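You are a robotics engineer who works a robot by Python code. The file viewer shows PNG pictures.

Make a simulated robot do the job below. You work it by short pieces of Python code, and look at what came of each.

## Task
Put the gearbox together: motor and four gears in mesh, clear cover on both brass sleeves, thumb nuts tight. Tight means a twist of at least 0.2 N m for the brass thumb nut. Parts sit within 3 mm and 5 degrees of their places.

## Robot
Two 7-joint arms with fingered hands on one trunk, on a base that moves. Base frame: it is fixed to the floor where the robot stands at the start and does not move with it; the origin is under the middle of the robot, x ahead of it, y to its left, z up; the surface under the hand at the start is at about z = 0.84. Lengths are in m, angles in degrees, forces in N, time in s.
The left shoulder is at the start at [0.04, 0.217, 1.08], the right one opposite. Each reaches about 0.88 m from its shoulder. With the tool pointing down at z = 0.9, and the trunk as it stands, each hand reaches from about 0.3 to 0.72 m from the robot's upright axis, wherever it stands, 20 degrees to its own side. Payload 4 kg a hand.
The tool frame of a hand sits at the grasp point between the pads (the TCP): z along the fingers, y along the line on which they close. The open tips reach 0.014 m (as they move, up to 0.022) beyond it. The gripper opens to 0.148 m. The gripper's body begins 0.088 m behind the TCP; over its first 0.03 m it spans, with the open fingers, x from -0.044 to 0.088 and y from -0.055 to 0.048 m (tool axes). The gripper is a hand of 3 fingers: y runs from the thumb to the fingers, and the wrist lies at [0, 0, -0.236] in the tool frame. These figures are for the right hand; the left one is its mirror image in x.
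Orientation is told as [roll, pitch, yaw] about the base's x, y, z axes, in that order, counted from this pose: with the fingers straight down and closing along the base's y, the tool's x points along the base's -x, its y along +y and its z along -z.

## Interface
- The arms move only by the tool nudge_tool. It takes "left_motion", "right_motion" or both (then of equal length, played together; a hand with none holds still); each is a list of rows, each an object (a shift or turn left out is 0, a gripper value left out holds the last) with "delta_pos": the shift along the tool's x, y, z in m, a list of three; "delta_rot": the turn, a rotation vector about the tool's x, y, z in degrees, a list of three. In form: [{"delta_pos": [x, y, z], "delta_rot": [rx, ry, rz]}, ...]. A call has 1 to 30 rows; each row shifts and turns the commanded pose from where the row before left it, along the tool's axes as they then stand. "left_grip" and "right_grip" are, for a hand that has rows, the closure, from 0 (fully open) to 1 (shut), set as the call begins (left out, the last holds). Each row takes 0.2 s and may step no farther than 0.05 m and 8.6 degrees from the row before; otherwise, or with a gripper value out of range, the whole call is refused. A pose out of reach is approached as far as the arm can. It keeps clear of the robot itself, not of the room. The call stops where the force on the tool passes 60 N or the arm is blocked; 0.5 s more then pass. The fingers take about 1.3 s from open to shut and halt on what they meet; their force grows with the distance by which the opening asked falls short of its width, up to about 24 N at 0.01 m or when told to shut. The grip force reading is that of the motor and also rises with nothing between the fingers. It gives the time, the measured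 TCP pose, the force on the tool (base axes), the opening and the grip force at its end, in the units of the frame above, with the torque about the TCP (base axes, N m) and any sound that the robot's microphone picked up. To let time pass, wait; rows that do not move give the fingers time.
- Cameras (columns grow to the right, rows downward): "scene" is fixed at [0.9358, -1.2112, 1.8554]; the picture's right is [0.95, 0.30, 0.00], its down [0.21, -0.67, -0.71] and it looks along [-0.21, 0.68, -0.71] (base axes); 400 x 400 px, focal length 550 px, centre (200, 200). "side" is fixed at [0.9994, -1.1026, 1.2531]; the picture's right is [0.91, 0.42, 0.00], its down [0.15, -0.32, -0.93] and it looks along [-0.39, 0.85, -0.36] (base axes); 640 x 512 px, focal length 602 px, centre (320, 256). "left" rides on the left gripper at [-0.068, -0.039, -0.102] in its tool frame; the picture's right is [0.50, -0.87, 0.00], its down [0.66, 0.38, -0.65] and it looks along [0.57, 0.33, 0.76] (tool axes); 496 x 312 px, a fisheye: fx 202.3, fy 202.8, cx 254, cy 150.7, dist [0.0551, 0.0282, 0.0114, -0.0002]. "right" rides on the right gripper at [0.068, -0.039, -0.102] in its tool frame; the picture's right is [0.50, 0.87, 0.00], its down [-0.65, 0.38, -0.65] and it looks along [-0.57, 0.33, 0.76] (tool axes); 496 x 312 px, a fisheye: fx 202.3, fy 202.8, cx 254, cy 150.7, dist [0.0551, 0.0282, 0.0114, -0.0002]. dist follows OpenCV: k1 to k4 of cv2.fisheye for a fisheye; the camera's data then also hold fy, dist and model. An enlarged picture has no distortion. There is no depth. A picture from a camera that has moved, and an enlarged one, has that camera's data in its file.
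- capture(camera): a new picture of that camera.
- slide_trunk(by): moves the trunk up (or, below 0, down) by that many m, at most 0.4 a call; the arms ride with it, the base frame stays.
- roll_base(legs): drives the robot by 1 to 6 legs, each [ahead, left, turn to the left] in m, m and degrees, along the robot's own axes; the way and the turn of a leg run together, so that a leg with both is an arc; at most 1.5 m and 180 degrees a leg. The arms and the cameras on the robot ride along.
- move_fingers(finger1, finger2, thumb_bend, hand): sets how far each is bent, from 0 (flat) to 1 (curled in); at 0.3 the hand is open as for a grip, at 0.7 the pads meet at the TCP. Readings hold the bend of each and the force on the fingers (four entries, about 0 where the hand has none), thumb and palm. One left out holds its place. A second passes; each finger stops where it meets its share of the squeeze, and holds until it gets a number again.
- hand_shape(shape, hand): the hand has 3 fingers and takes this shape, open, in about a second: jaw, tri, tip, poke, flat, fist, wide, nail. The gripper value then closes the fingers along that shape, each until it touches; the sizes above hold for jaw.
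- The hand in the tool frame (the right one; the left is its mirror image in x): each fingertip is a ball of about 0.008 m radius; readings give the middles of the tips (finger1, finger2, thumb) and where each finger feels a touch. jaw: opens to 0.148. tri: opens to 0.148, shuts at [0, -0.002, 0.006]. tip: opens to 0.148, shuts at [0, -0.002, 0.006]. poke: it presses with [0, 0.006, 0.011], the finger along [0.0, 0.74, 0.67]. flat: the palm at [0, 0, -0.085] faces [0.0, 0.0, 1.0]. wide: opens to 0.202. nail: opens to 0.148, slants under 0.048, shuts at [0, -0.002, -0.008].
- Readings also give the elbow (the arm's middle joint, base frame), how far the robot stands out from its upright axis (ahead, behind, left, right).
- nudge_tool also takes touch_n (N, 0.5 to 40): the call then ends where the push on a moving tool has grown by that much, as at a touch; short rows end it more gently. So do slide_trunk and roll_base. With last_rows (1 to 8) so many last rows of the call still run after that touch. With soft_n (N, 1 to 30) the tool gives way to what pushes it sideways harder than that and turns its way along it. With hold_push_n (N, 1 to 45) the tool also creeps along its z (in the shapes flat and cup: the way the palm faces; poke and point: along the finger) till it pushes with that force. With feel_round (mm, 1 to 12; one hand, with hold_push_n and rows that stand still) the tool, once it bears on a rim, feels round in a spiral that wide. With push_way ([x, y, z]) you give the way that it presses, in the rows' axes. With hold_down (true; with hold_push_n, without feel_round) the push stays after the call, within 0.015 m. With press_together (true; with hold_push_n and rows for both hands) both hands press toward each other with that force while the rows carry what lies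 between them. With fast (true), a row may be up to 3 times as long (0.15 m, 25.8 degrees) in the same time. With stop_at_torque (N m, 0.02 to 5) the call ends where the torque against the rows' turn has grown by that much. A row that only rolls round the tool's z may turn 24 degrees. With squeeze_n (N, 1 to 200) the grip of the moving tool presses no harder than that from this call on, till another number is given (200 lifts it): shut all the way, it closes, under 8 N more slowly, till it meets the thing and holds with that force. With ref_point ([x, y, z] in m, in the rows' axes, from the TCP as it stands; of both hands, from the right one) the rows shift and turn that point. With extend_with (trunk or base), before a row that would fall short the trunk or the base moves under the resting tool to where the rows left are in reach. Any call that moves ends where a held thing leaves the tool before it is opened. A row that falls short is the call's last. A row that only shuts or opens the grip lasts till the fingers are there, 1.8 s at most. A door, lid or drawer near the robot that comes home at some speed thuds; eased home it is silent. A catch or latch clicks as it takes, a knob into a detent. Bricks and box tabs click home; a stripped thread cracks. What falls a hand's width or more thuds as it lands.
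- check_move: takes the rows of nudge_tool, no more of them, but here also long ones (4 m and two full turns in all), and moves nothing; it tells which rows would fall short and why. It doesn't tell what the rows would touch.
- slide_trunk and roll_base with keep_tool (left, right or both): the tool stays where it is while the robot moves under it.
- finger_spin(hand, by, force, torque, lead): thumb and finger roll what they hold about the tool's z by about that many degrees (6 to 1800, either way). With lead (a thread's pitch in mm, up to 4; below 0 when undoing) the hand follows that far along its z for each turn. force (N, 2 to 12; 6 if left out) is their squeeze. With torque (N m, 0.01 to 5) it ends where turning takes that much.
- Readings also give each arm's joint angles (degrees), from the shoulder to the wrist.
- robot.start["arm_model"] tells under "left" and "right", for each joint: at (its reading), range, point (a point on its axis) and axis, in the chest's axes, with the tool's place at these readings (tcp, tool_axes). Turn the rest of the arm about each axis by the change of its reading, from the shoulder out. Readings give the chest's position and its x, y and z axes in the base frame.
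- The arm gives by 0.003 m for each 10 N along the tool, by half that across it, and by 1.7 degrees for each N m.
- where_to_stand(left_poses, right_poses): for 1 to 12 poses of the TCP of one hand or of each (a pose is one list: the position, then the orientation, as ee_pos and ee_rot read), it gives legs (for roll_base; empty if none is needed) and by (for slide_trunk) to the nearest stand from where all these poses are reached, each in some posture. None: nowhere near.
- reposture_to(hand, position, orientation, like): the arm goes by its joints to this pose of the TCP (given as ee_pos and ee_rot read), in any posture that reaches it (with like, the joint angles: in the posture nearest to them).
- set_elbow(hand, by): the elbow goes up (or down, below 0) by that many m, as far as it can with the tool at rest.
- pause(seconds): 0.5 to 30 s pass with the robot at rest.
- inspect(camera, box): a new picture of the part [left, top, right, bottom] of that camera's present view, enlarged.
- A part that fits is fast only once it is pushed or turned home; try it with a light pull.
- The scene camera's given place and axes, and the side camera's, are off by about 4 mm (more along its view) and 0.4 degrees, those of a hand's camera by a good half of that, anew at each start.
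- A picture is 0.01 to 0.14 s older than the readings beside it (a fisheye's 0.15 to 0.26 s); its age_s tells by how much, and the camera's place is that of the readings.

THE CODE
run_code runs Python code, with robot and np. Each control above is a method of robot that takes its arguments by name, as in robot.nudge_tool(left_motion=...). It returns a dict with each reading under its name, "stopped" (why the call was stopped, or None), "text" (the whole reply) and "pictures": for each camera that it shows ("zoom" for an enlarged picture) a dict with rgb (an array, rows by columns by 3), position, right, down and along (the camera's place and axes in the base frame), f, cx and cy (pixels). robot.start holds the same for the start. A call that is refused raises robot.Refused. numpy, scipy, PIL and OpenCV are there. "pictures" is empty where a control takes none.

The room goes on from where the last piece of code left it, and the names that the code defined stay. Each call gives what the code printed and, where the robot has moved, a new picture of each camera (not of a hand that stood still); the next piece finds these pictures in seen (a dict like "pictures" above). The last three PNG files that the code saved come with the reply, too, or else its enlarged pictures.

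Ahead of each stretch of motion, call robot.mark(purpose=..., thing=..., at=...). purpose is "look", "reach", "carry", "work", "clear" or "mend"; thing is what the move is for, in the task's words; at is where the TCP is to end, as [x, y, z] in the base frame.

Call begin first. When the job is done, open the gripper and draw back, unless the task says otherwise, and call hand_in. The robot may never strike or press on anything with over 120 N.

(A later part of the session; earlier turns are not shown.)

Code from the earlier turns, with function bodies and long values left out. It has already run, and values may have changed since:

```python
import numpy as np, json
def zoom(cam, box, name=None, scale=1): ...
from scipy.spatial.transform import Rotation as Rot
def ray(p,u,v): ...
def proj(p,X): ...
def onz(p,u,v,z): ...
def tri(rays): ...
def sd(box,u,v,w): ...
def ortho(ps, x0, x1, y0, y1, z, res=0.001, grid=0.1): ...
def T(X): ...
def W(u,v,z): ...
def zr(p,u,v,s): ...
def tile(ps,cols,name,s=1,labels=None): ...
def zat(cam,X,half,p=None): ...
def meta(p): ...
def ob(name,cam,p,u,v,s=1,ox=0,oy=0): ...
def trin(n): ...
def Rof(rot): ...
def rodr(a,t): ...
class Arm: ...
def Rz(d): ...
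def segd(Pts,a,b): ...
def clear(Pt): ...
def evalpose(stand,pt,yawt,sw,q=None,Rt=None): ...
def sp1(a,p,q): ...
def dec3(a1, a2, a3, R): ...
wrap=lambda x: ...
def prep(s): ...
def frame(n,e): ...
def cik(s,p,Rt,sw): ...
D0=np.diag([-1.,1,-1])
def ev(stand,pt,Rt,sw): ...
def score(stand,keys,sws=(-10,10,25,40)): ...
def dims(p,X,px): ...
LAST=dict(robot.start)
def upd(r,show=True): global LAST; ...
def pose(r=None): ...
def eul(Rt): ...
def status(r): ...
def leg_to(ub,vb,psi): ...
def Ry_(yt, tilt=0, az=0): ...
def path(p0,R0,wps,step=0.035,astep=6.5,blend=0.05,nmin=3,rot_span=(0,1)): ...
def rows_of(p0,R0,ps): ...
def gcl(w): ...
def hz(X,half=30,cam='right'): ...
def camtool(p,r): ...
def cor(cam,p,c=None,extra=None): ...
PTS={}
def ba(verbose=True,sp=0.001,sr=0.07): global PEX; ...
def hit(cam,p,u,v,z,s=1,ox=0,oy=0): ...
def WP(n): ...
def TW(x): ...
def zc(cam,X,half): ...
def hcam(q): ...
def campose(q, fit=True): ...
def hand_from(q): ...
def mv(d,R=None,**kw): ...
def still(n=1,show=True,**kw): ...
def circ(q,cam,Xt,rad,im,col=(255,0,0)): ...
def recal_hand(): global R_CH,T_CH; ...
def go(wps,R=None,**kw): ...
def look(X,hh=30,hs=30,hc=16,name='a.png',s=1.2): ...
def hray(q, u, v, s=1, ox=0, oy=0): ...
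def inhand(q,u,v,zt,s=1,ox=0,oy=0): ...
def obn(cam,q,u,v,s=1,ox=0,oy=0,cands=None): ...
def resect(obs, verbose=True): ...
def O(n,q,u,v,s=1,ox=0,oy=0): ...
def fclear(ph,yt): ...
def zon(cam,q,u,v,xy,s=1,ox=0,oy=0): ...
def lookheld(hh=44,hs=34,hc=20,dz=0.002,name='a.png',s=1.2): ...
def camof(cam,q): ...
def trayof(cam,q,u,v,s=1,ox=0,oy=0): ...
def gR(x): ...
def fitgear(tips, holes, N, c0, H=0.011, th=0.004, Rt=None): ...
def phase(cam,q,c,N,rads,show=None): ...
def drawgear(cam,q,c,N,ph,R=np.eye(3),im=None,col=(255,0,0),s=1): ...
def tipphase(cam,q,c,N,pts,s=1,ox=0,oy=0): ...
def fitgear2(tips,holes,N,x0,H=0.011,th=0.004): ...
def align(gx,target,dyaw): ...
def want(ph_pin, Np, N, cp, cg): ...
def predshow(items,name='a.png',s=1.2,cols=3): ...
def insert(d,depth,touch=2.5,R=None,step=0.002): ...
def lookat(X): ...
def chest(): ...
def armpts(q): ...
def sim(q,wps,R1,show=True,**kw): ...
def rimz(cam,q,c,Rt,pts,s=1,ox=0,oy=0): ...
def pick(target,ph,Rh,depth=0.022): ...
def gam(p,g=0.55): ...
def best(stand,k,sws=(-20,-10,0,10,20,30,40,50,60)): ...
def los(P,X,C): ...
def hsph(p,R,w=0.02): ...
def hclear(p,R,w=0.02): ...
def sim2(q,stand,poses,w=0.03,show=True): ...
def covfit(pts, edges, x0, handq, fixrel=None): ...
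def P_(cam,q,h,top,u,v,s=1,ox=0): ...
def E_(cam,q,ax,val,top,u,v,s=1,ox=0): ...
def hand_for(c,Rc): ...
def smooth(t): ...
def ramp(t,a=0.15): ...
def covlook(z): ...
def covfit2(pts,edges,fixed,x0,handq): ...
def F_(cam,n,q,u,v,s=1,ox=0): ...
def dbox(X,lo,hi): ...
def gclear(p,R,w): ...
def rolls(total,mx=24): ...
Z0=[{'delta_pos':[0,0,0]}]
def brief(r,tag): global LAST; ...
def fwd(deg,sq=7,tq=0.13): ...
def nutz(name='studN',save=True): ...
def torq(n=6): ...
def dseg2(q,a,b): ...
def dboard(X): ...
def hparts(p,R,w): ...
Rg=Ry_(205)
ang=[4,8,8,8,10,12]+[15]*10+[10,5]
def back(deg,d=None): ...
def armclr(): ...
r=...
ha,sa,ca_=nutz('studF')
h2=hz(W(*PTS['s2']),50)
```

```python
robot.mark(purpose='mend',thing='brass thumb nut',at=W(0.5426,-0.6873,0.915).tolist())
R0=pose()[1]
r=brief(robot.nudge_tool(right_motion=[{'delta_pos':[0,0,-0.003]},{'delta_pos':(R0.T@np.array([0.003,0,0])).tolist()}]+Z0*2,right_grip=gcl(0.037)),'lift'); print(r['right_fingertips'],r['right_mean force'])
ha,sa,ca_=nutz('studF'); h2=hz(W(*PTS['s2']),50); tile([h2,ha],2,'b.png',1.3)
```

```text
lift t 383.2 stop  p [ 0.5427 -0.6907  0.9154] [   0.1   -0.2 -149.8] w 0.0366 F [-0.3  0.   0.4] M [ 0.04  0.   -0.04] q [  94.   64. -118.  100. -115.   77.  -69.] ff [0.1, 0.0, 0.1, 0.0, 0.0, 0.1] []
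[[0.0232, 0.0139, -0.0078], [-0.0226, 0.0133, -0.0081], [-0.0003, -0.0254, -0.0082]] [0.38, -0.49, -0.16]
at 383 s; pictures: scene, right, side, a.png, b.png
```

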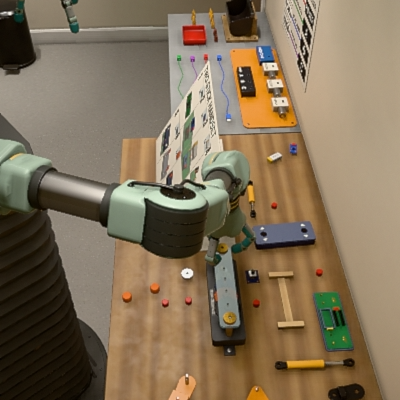

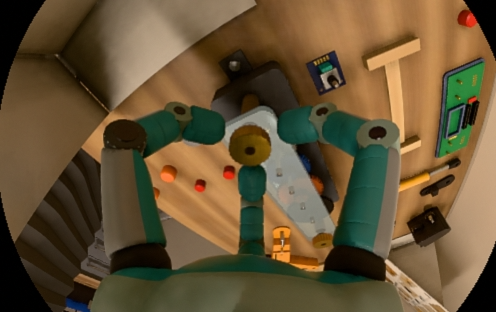

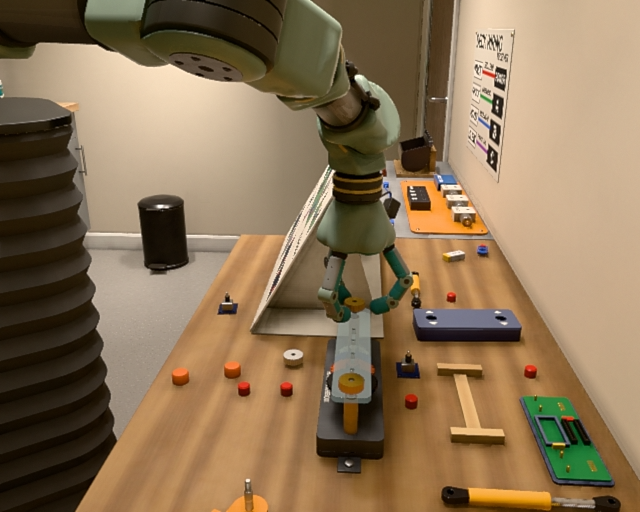

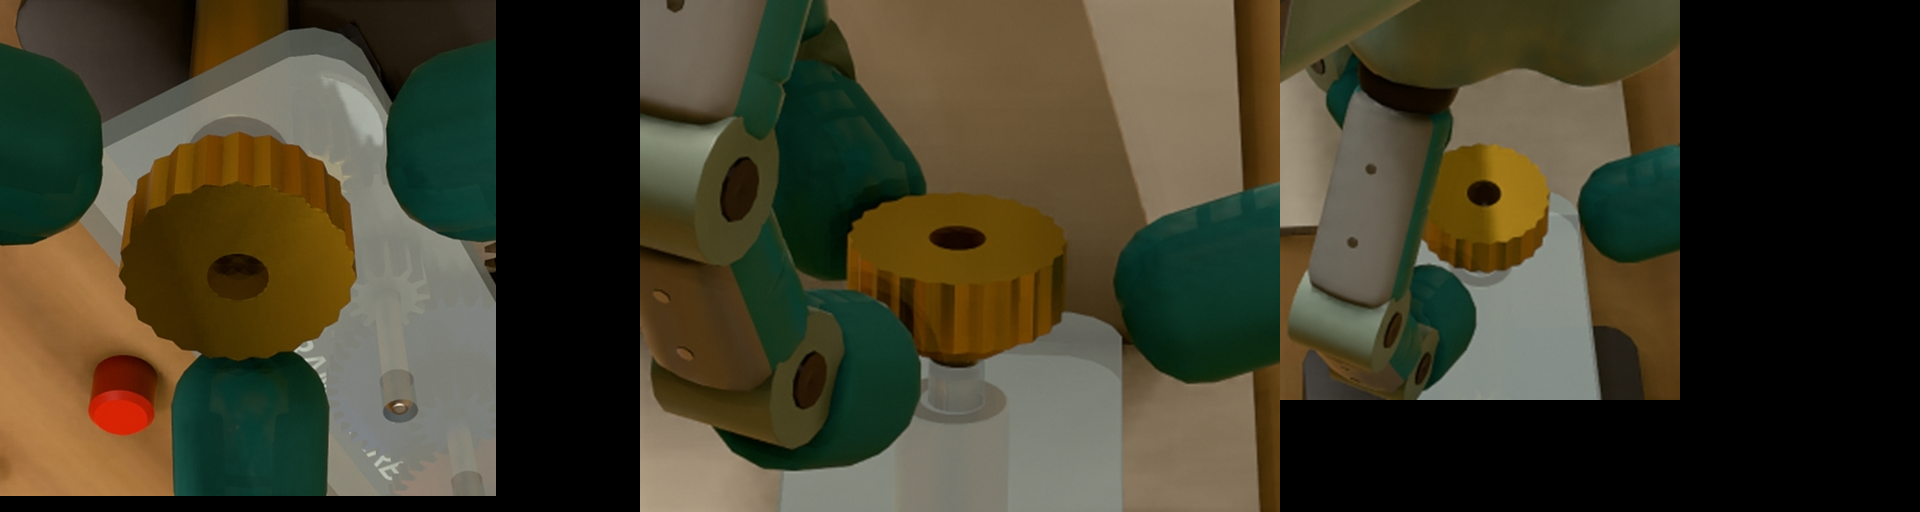

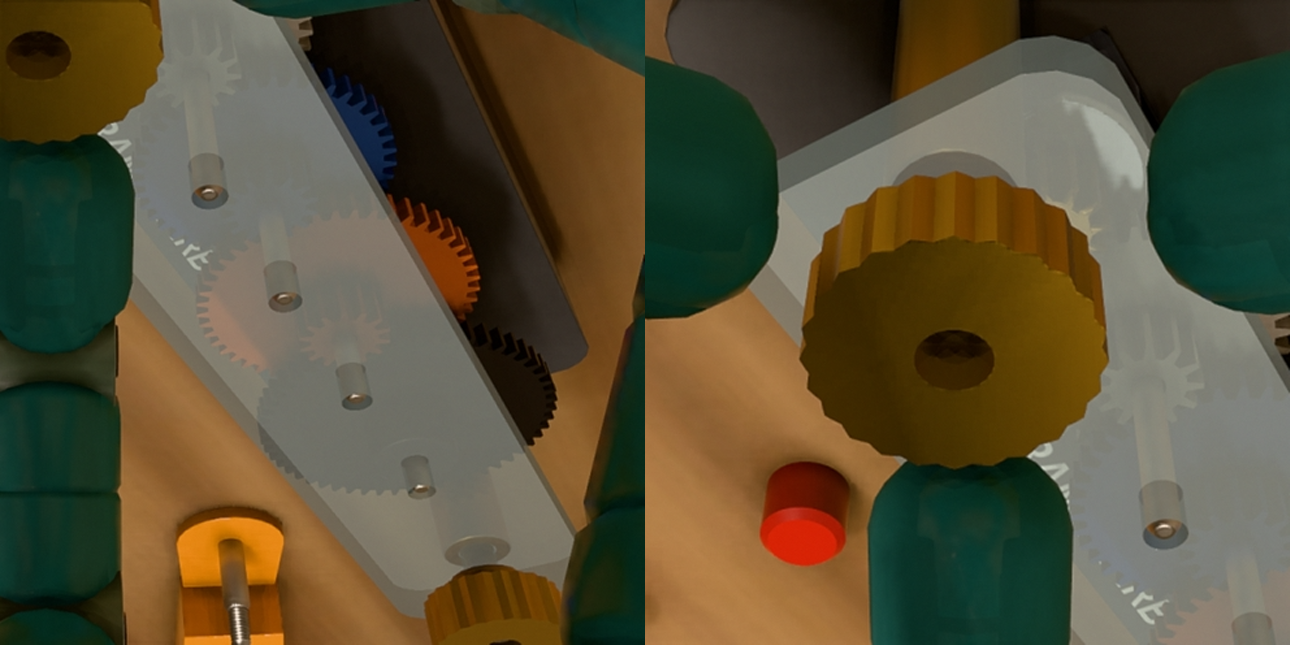

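```python
zt=zon('side',sa,957.5,238,PTS['studF'],1,640)[2]-0.0003; print(zt)
ph,Rh=resect([O('s1',h2,208,192,1.3),O('s2',h2,285,298,1.3),O('s3',h2,356,398,1.3),O('s4',h2,420,489,1.3),O((0.5426,-0.6873,zt),ha,238,276.5)])
print(ph,np.round(Rot.from_matrix(Rh@D0).as_euler('xyz',degrees=True),2))
ball=ph+Rh@np.array([0,0,-0.009]); print(np.round((np.array([0.5426,-0.6873,zt])-ball)*1000,2))
```

```text
0.9264252564886759
pose fix [-0.32  0.   -0.48] [0.03 0.01 0.02] res mm [0.37 0.16 0.   0.16 0.2 ]
[ 0.5423 -0.6884  0.9155] [   0.16   -0.2  -149.8 ]
[0.32 1.06 1.97]
at 383 s; pictures: none, as the robot has not moved
```

```python
robot.mark(purpose='work',thing='brass thumb nut',at=W(0.5426,-0.6873,0.9125).tolist())
def back2(deg,dz,up=0.003):
    rr=rolls(-deg,21); n=len(rr)
    # rise as the return begins, sink once it has ended
    rows=Z0+[{'delta_pos':[0,0,-up],'delta_rot':[0,0,-3]}]+rolls(-(deg-6),21)+[{'delta_rot':[0,0,-3]},{'delta_pos':[0,0,up-dz]}]
    return brief(robot.nudge_tool(right_motion=rows,right_grip=gcl(0.033),stop_at_torque=0.15),'back')
def fwd2(deg,pre=None,tq=0.12):
    rows=([{'delta_pos':(pose()[1].T@np.array(pre)).tolist()}] if pre is not None else [])+Z0+rolls(deg,20)
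    return brief(robot.nudge_tool(right_motion=rows,right_grip=1.0,squeeze_n=7,stop_at_torque=tq),'fwd ')
def ok(r,open_): return not r['stopped'] and np.linalg.norm(r['right_contact_force'])<6 and (not open_ or max(r['right_finger forces'])<1.5)
r=brief(robot.nudge_tool(right_motion=[{'delta_pos':(pose()[1].T@np.array([0.0003,0.0009,-0.0003])).tolist()}]),'ctr')
r=fwd2(228); good=ok(r,False)
for dz in (-0.0005,-0.0005):
    if not good: break
    r=back2(228,dz); good=ok(r,True)
    if not good: break
    r=fwd2(228); good=ok(r,False)
ha,sa,ca_=nutz('studF'); print(armclr())
```

```text
ctr t 383.7 stop  p [ 0.5436 -0.6895  0.9139] [   0.1   -0.3 -149.8] w 0.037 F [0.1 0.5 0.1] M [-0.02 -0.02 -0.01] q [  94.   64. -118.  100. -115.   77.  -69.] ff [0.0, 0.0, 0.0, 0.1, 0.0, 0.0] []
fwd  t 388.1 stop  p [ 0.5421 -0.6876  0.9146] [ -0.2   0.3 -17.7] w 0.0223 F [ 1.1  0.  -0.3] M [-0.03 -0.04  0.02] q [  76.   66.  -92.  100. -125.   91.  153.] ff [3.3, 4.5, 0.0, 0.0, 2.7, 0.0] []
back t 392.5 stop  p [ 0.5424 -0.6877  0.9145] [   0.2   -0.3 -149.9] w 0.0327 F [0.1 0.4 0.5] M [-0.03 -0.01 -0.01] q [  92.   64. -116.  100. -116.   78.  -69.] ff [0.0, 0.0, 0.0, 0.0, 0.0, 0.1] []
fwd  t 396.6 stop  p [ 0.5425 -0.6889  0.9128] [ -0.2   0.3 -17.9] w 0.0224 F [ 1.9  2.5 -0.2] M [-0.03  0.02  0.02] q [  74.   66.  -91.  100. -126.   90.  153.] ff [4.3, 5.7, 0.0, 0.0, 3.3, 0.0] []
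back t 401.0 stop  p [ 0.5438 -0.6888  0.9136] [   0.3   -0.4 -149.8] w 0.0321 F [ 0.8 -0.2  0.6] M [-0.02  0.02  0.03] q [  94.   64. -118.  100. -115.   78.  -69.] ff [0.0, 0.1, 0.1, 0.0, 0.0, 0.0] []
fwd  t 405.1 stop  p [ 0.5438 -0.6871  0.9142] [ -0.3   0.1 -17.7] w 0.0221 F [-2.   1.3  0.5] M [ 0.01 -0.05  0.01] q [  73.   66.  -90.  100. -127.   91.  152.] ff [5.4, 5.9, 0.0, 0.1, 4.4, 0.0] []
[0.028 0.298]
at 405 s; pictures: scene, right, side, a.png
```

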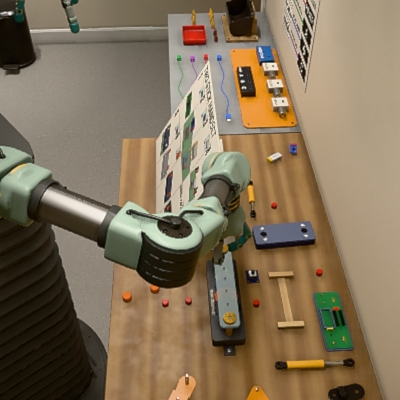

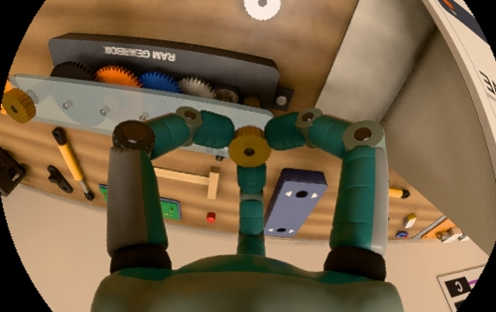

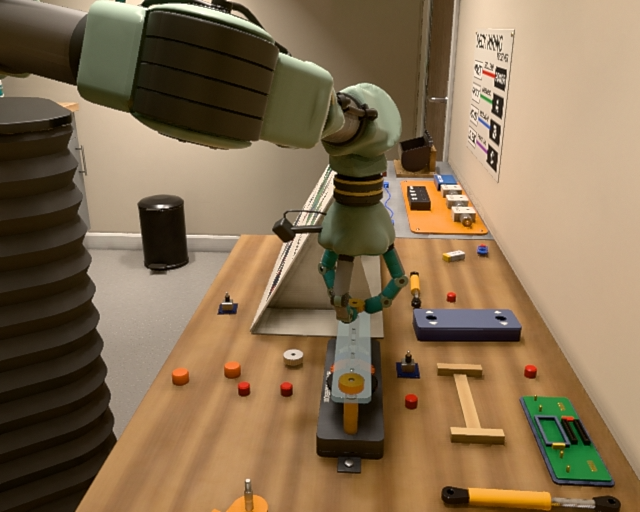

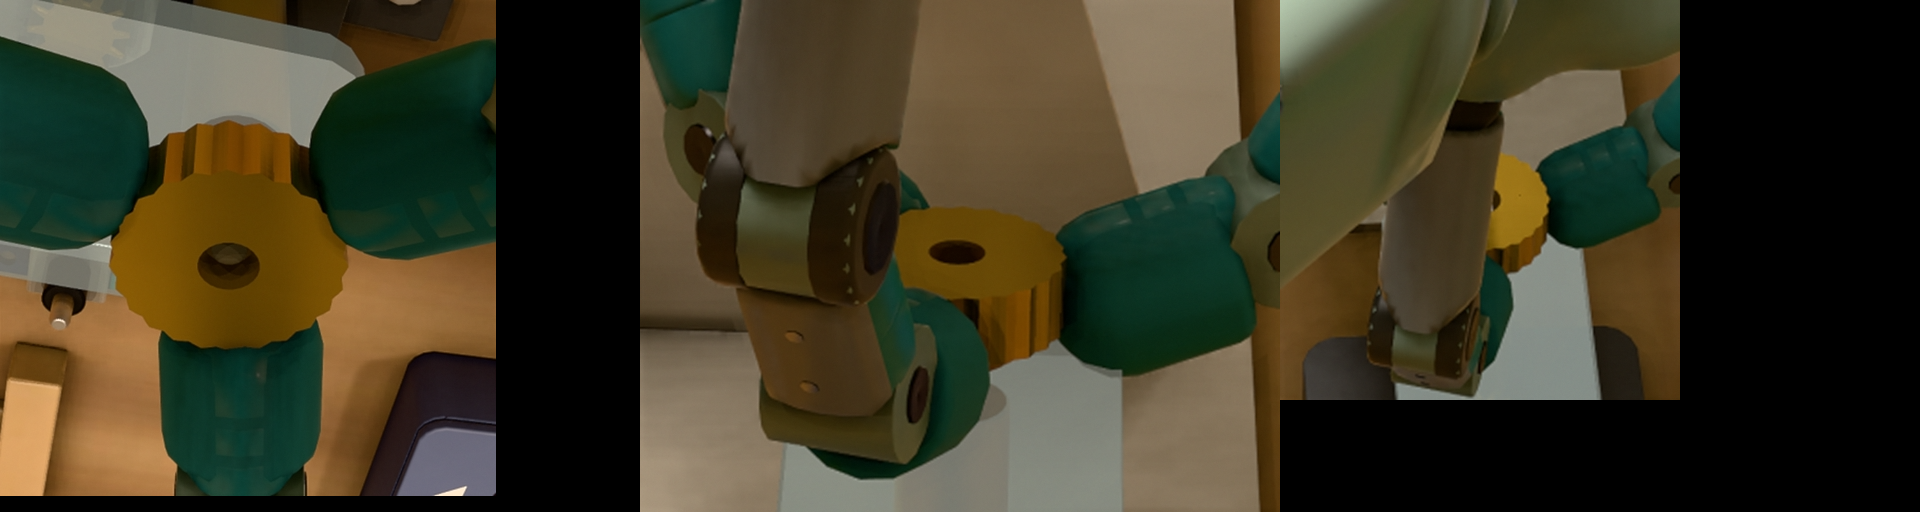

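```python
print(zon('side',sa,957,252,PTS['studF'],1,640))
r=back2(228,0.0); good=ok(r,True)
if good: r=fwd2(228); good=ok(r,False)
if good: r=back2(228,0.0)
ha,sa,ca_=nutz('studF'); h2=hz(W(*PTS['s2']),50); tile([h2,ha],2,'b.png',1.3)
```

```text
[ 0.5425 -0.6873  0.9249]
back t 409.6 stop  p [ 0.5422 -0.6869  0.9136] [   0.3   -0.3 -149.7] w 0.0318 F [0.1 0.5 0.7] M [ 0.    0.01 -0.02] q [  92.   64. -116.  100. -116.   78.  -69.] ff [0.0, 0.0, 0.0, 0.0, 0.1, 0.0] []
fwd  t 413.7 stop  p [ 0.5433 -0.6887  0.9132] [ -0.3   0.3 -17.7] w 0.0226 F [-1.1  0.7 -0.2] M [-0.04 -0.02  0.04] q [  73.   66.  -89.  100. -127.   91.  152.] ff [4.8, 4.9, 0.0, 0.0, 3.3, 0.0] []
back t 418.0 stop  p [ 0.5426 -0.6892  0.9133] [   0.2   -0.3 -149.8] w 0.0325 F [-0.7 -0.6 -0.3] M [-0.01 -0.02 -0.01] q [  94.   64. -118.  100. -115.   78.  -69.] ff [0.0, 0.0, 0.0, 0.0, 0.0, 0.0] []
at 418 s; pictures: scene, right, side, a.png, b.png
```

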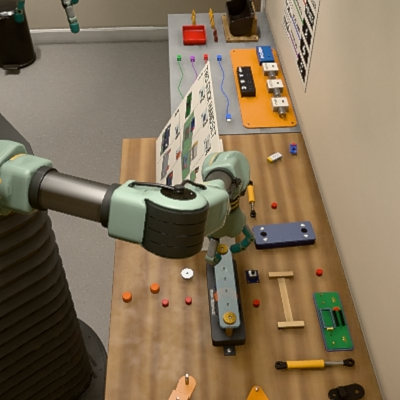

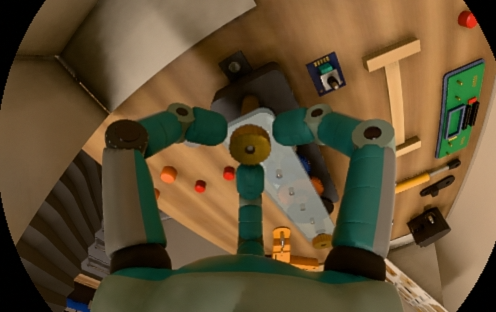

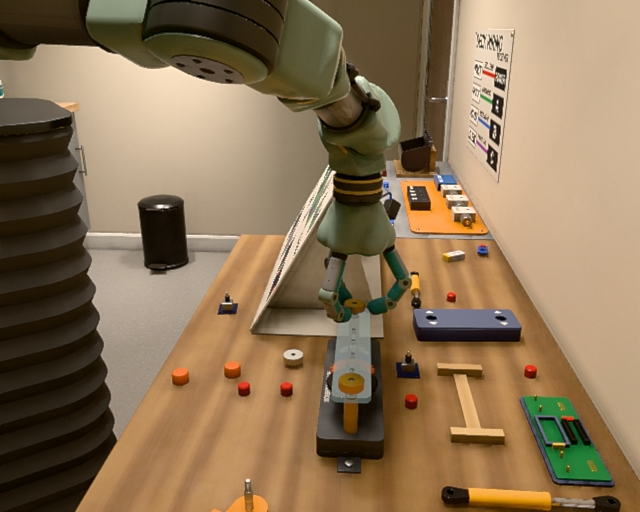

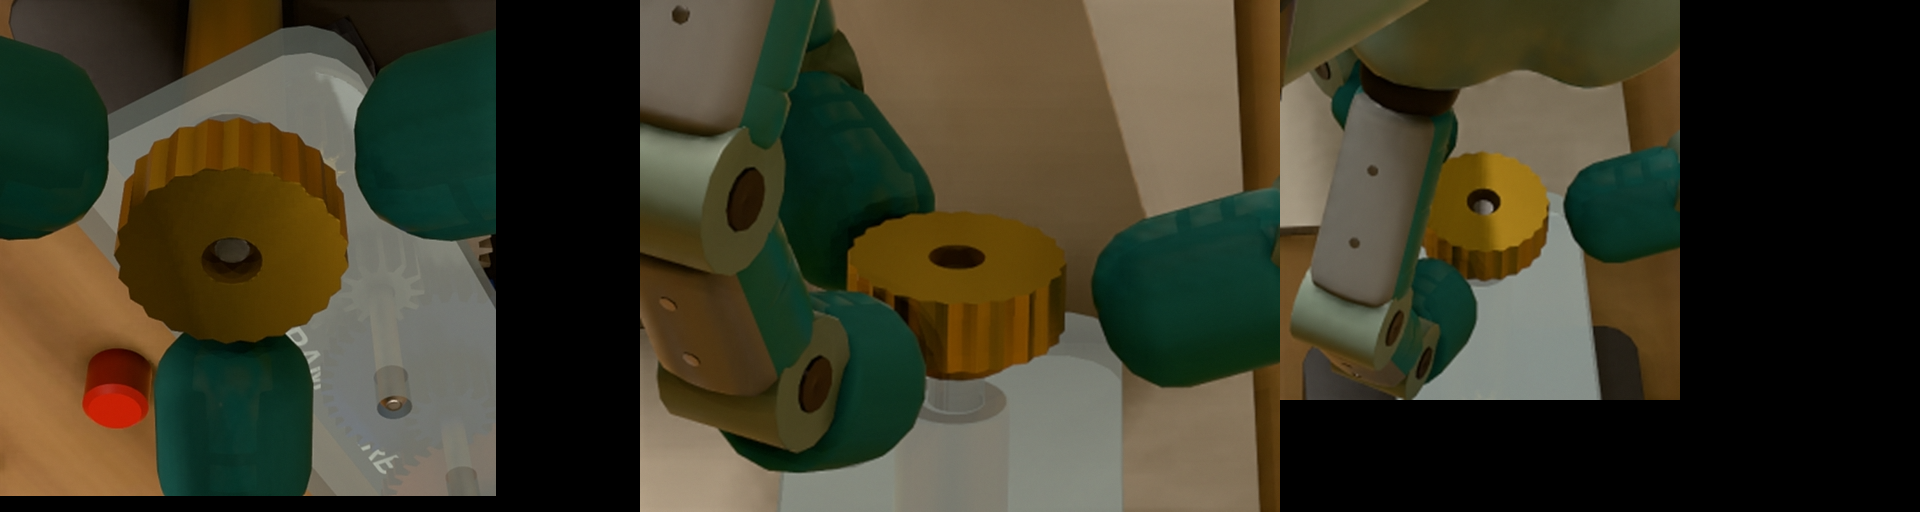

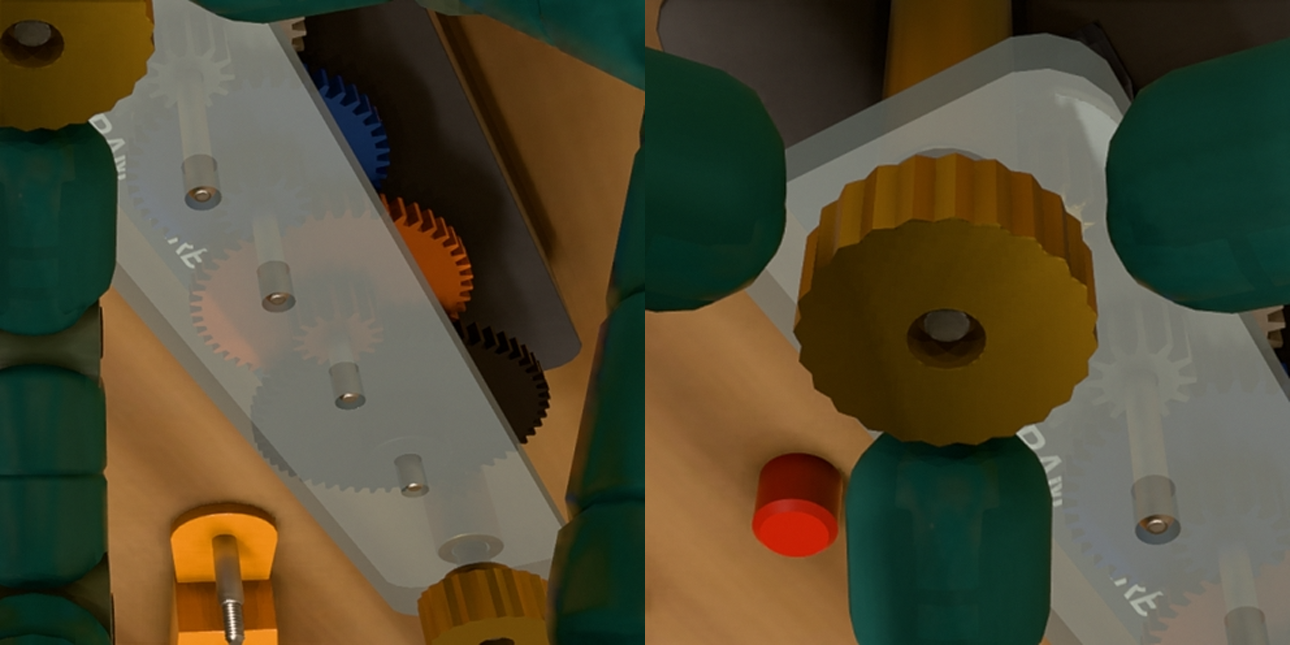

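```python
ph,Rh=resect([O('s1',h2,202,195,1.3),O('s2',h2,278,298,1.3),O('s3',h2,348,398,1.3),O('s4',h2,414,488,1.3),O('studF',ha,232,249)])
ball=ph+Rh@np.array([0,0,-0.009]); d=np.array([0.5426,-0.6873,0.9220])-ball; print(ph,np.round(d*1000,2))
d[2]=np.clip(d[2],-0.001,0)
r=brief(robot.nudge_tool(right_motion=[{'delta_pos':(pose()[1].T@d).tolist()}]+Z0*2,right_grip=1.0,squeeze_n=24),'grip'); print(r['right_finger_force'],r['right_fingertips'],r.get('right_touch'))
if ok(r,False) and min(r['right_finger forces'][i] for i in (0,1,4))>5:
    r=brief(robot.nudge_tool(right_motion=[{'delta_rot':[0,0,a]} for a in [3]+[6]*29],stop_at_torque=0.15),'turn'); print(r['right_finger_force'],r['right_fingertips'],r.get('right_touch'))
ha,sa,ca_=nutz('studF')
```

```text
pose fix [0.93 0.82 0.34] [ 0.02 -0.    0.02] res mm [0.22 0.19 0.21 0.18 0.22]
[ 0.5427 -0.6878  0.9144] [-0.09  0.46 -1.38]
grip t 419.2 stop  p [ 0.5426 -0.6889  0.9114] [   0.2   -0.3 -149.9] w 0.0216 F [0.2 0.2 0.8] M [ 0.02  0.02 -0.02] q [  94.   64. -118.  100. -115.   77.  -69.] ff [20.0, 18.9, 0.0, 0.0, 18.5, 0.1] []
24.2 [[0.0155, 0.0094, -0.009], [-0.0143, 0.0091, -0.009], [-0.0001, -0.0177, -0.009]] [[0.0106, 0.0065, -0.0088], [-0.0103, 0.0048, -0.009], [0.0, -0.0131, -0.0092]]
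turn t 426.8 stop stopped in row 30 (right hand): the torque grew by the amount asked; t p [ 0.5424 -0.6864  0.9105] [ 0.   0.  34.2] w 0.0193 F [-2.4  0.2  0.7] M [-0.01 -0.02  0.15] q [  78.   66.  -97.  100. -124.   87.  103.] ff [19.5, 16.7, 0.0, 0.0, 15.3, 0.0] []
24.3 [[0.0142, 0.0061, -0.0101], [-0.014, 0.0058, -0.0103], [-0.0003, -0.0169, -0.01]] [[0.012, 0.0048, -0.0103], [-0.011, 0.0045, -0.0096], [0.0002, -0.0131, -0.01]]
at 427 s; pictures: scene, right, side, a.png
```

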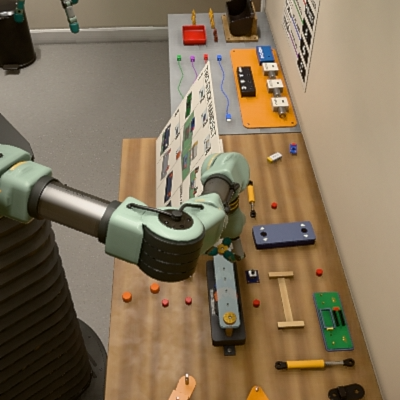

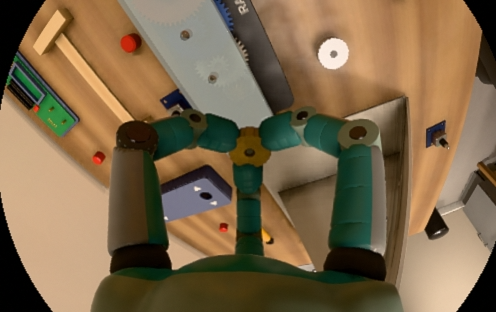

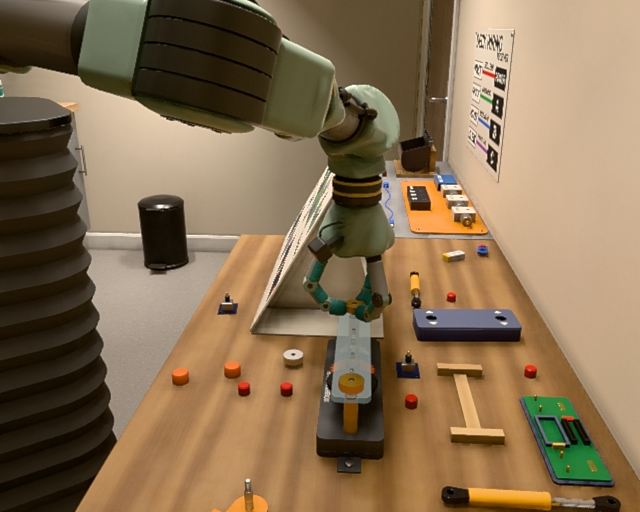

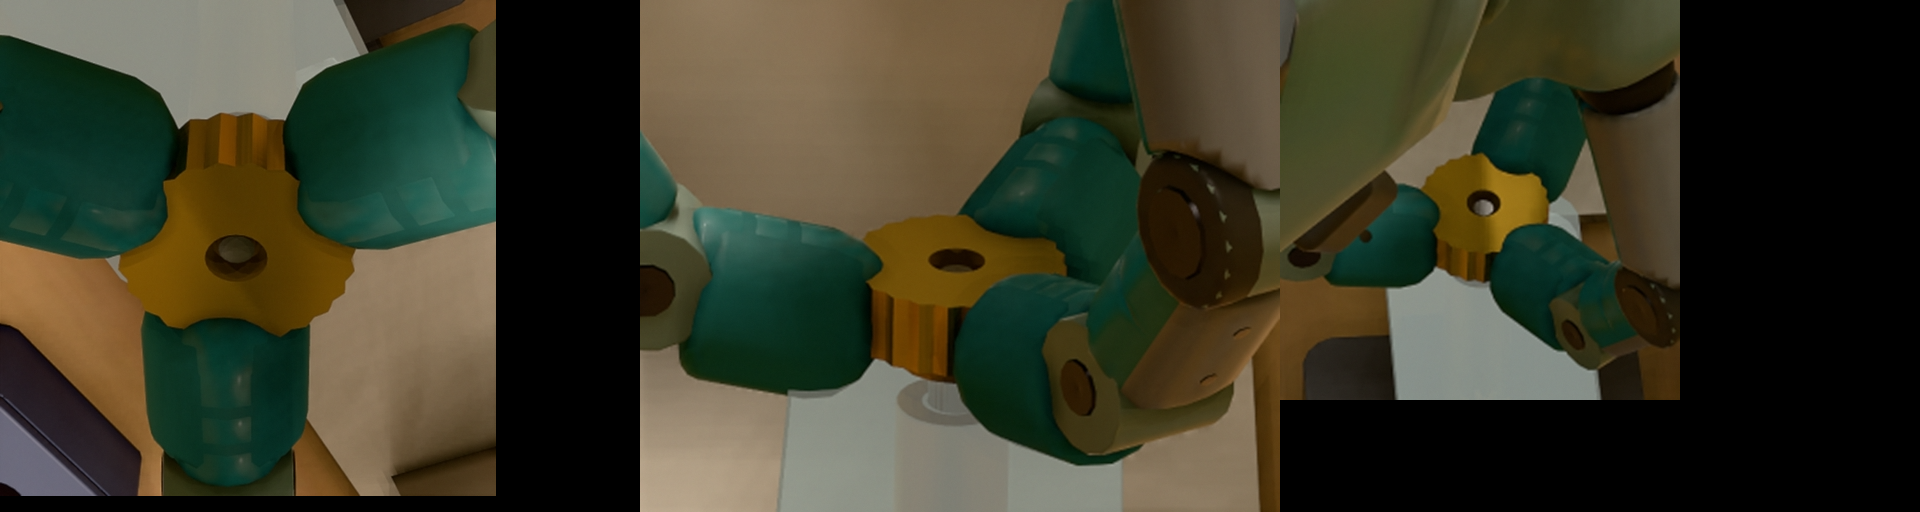

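```python
print(LAST['stopped'], zon('side',sa,957,260.5,PTS['studF'],1,640))
r=brief(robot.nudge_tool(right_motion=Z0+[{'delta_pos':[0,0,-0.0015]}]+Z0,right_grip=gcl(0.034)),'open'); print(r['right_fingertips'])
ha,sa,ca_=nutz('studF'); h2=hz(W(*PTS['s2']),50); tile([h2,ha],2,'b.png',1.3)
```

```text
stopped in row 30 (right hand): the torque grew by the amount asked; the commanded pose is now the measured one [ 0.5426 -0.6873  0.9238]
open t 428.4 stop  p [ 0.5423 -0.6891  0.9127] [-0.1  0.2 33.9] w 0.0342 F [ 0.6 -0.4 -0.7] M [ 0.01 -0.04  0.02] q [  78.   66.  -97.  100. -124.   88.  103.] ff [0.1, 0.0, 0.1, 0.1, 0.0, 0.1] []
[[0.0219, 0.0119, -0.0088], [-0.0217, 0.0123, -0.0077], [0.0004, -0.0246, -0.008]]
at 428 s; pictures: scene, right, side, a.png, b.png
```

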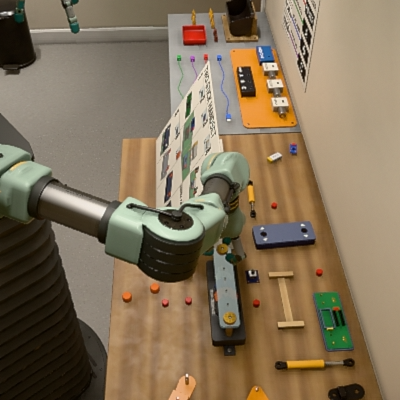

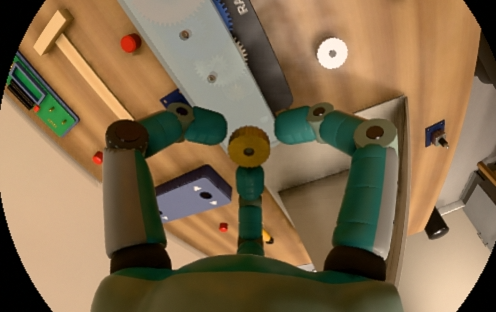

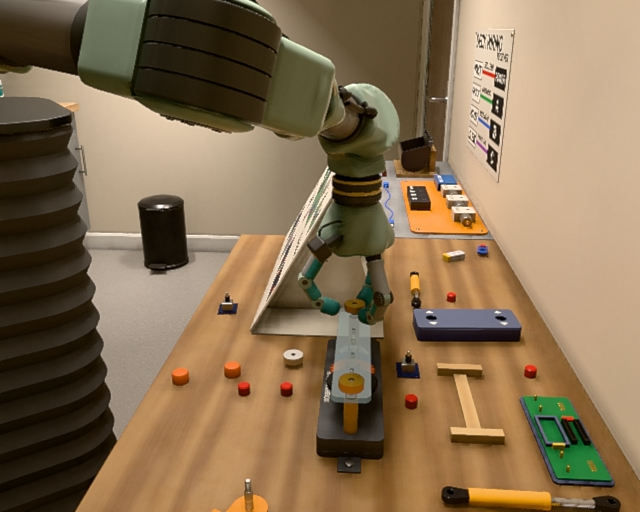

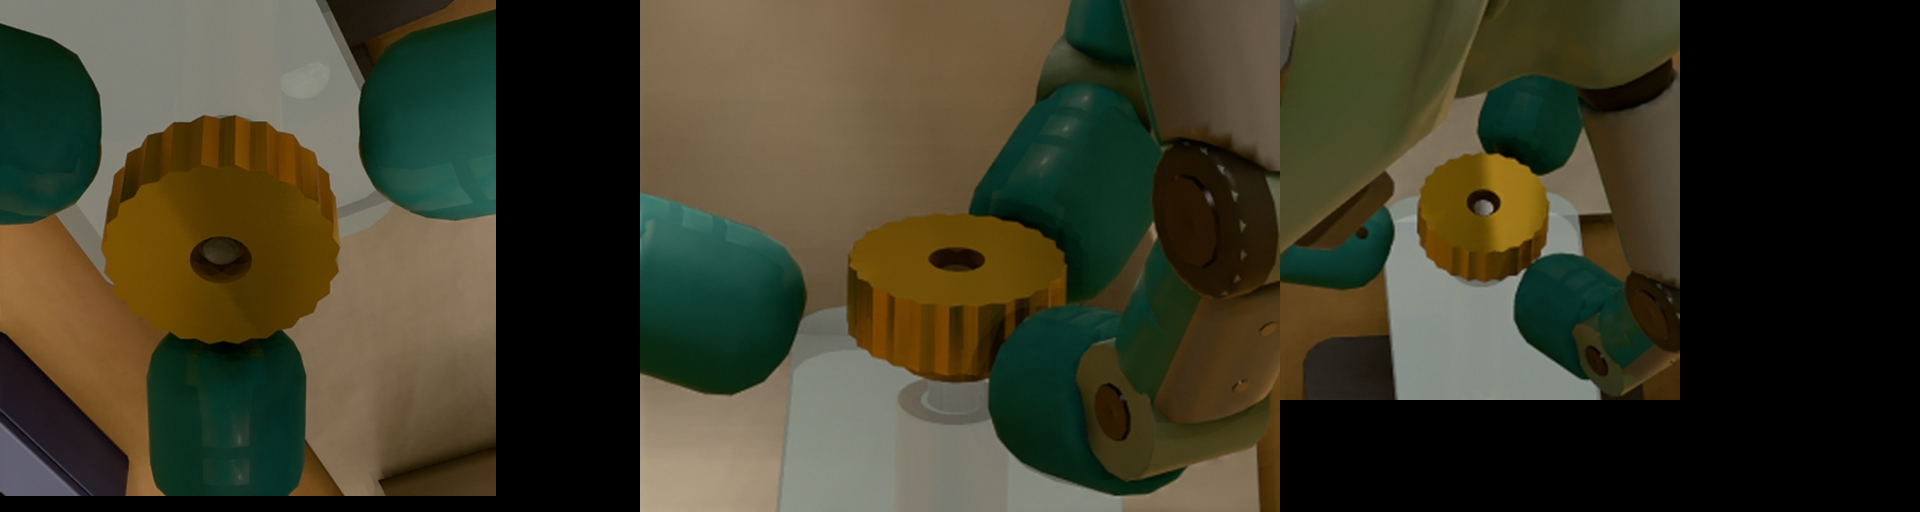

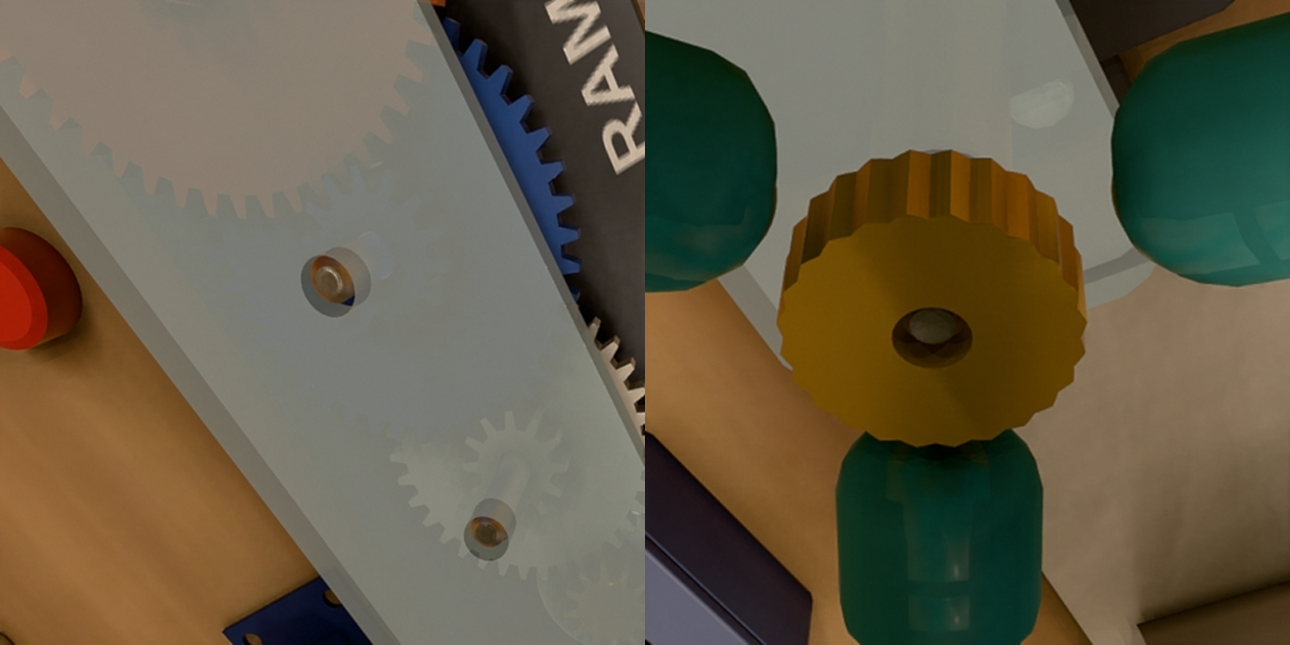

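```python
ph,Rh=resect([O('s1',h2,488,530,1.3),O('s2',h2,331,280,1.3),O('studF',ha,221,250.5)])
ball=ph+Rh@np.array([0,0,-0.009]); d=np.array([0.5426,-0.6873,0.9222])-ball; print(ph,np.round(d*1000,2))
d[2]=np.clip(d[2],0,0.001); d[:2]=np.clip(d[:2],-0.0015,0.0015)
r=brief(robot.nudge_tool(right_motion=[{'delta_pos':(pose()[1].T@d).tolist()}]+Z0),'ctr')
r=brief(robot.nudge_tool(right_motion=Z0*2,right_grip=1.0,squeeze_n=22),'grip'); print(r['right_finger_force'],r['right_fingertips'],r.get('right_touch'))
if ok(r,False) and min(r['right_finger forces'][i] for i in (0,1,4))>5:
    r=brief(robot.nudge_tool(right_motion=[{'delta_rot':[0,0,2.0]}]*12,stop_at_torque=0.3),'turn'); print(r['right_finger_force'],r['right_fingertips'],r.get('right_touch'))
ha,sa,ca_=nutz('studF')
```

```text
pose fix [-0.33  1.31 -2.28] [-0.02 -0.01  0.04] res mm [0.27 0.07 0.22]
[ 0.5424 -0.6863  0.9116] [ 0.25 -1.02  1.58]
ctr t 429.1 stop  p [ 0.5424 -0.6904  0.9153] [-0.1  0.1 33.9] w 0.034 F [ 0.3 -0.4  0.1] M [-0.02 -0.    0.02] q [  79.   66.  -97.  101. -124.   88.  103.] ff [0.0, 0.0, 0.0, 0.1, 0.0, 0.0] []
grip t 430.4 stop  p [ 0.5417 -0.6892  0.9133] [-0.1  0.1 33.9] w 0.0222 F [-1.2  1.5  0. ] M [-0.03 -0.01  0.01] q [  78.   66.  -97.  101. -124.   88.  103.] ff [11.1, 13.4, 0.0, 0.1, 10.6, 0.1] []
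15.1 [[0.0157, 0.0082, -0.0091], [-0.0162, 0.0107, -0.0087], [0.0006, -0.0179, -0.0084]] [[0.0107, 0.0059, -0.0092], [-0.0117, 0.0076, -0.0084], [0.0006, -0.0123, -0.0087]]
turn t 433.6 stop  p [ 0.5413 -0.6883  0.9139] [-0.3 -0.3 10.5] w 0.0213 F [-4.5  1.8  0. ] M [-0.05  0.01  0.18] q [  76.   66.  -93.  101. -126.   90.  126.] ff [17.4, 20.1, 0.0, 0.0, 17.3, 0.0] []
21.9 [[0.014, 0.0084, -0.0092], [-0.0151, 0.011, -0.0092], [0.0006, -0.0179, -0.0084]] [[0.01, 0.0055, -0.0087], [-0.0115, 0.0074, -0.0091], [-0.0009, -0.0136, -0.0095]]
at 434 s; pictures: scene, right, side, a.png
```

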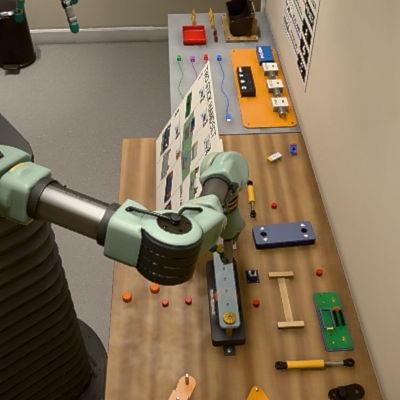

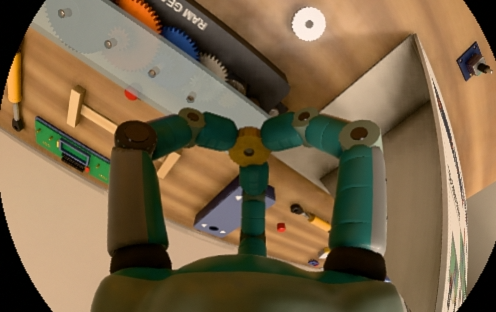

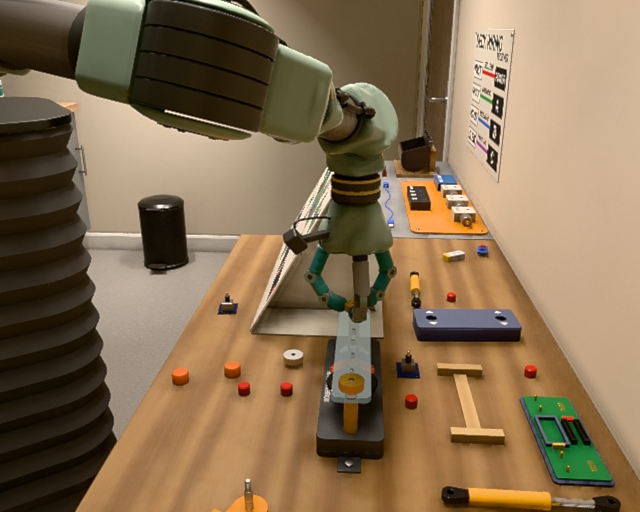

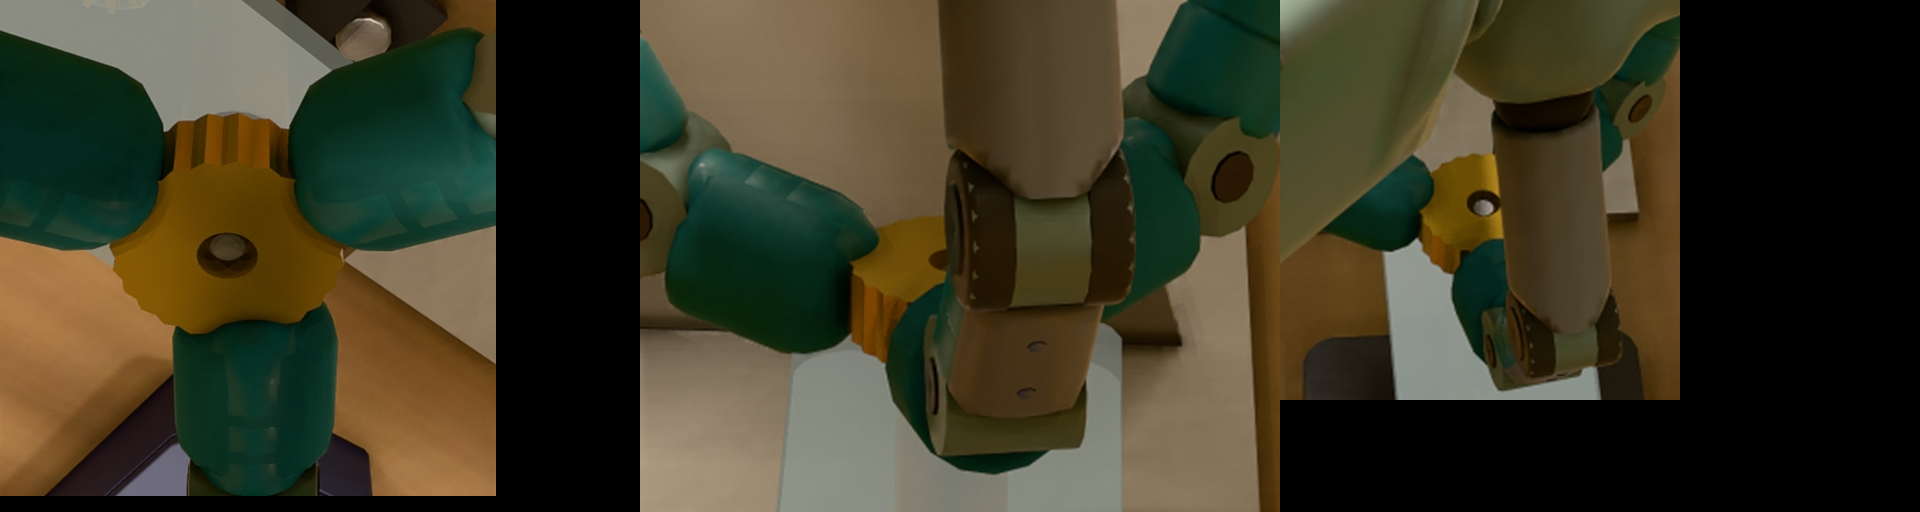

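```python
rows=[{'delta_pos':(pose()[1].T@np.array([-0.0007,0.0003,0])).tolist(),'delta_rot':[0,0,2.0]}]+[{'delta_rot':[0,0,2.0]}]*10
r=brief(robot.nudge_tool(right_motion=rows,stop_at_torque=0.18),'turn'); print(r['right_finger_force'],r['right_fingertips'],r.get('right_touch'))
t=r['text']; print(t[t.find('chest axes'):])
ha,sa,ca_=nutz('studF')
```

```text
turn t 436.9 stop  p [ 0.5417 -0.6878  0.914 ] [ -0.3  -0.1 -11.2] w 0.0214 F [-1.7  2.7  0.2] M [-0.05 -0.    0.32] q [  73.   66.  -90.  101. -127.   92.  146.] ff [17.7, 21.2, 0.1, 0.0, 18.3, 0.1] []
22.6 [[0.0139, 0.0087, -0.0102], [-0.0163, 0.0088, -0.0092], [0.0006, -0.0179, -0.0084]] [[0.0097, 0.0065, -0.009], [-0.0114, 0.0054, -0.0093], [0.0001, -0.0127, -0.0096]]
chest axes: [[0.544, 0.8391, -0.0043], [-0.8391, 0.544, 0.0006], [0.0028, 0.0033, 1.0]]
at 437 s; pictures: scene, right, side, a.png
```

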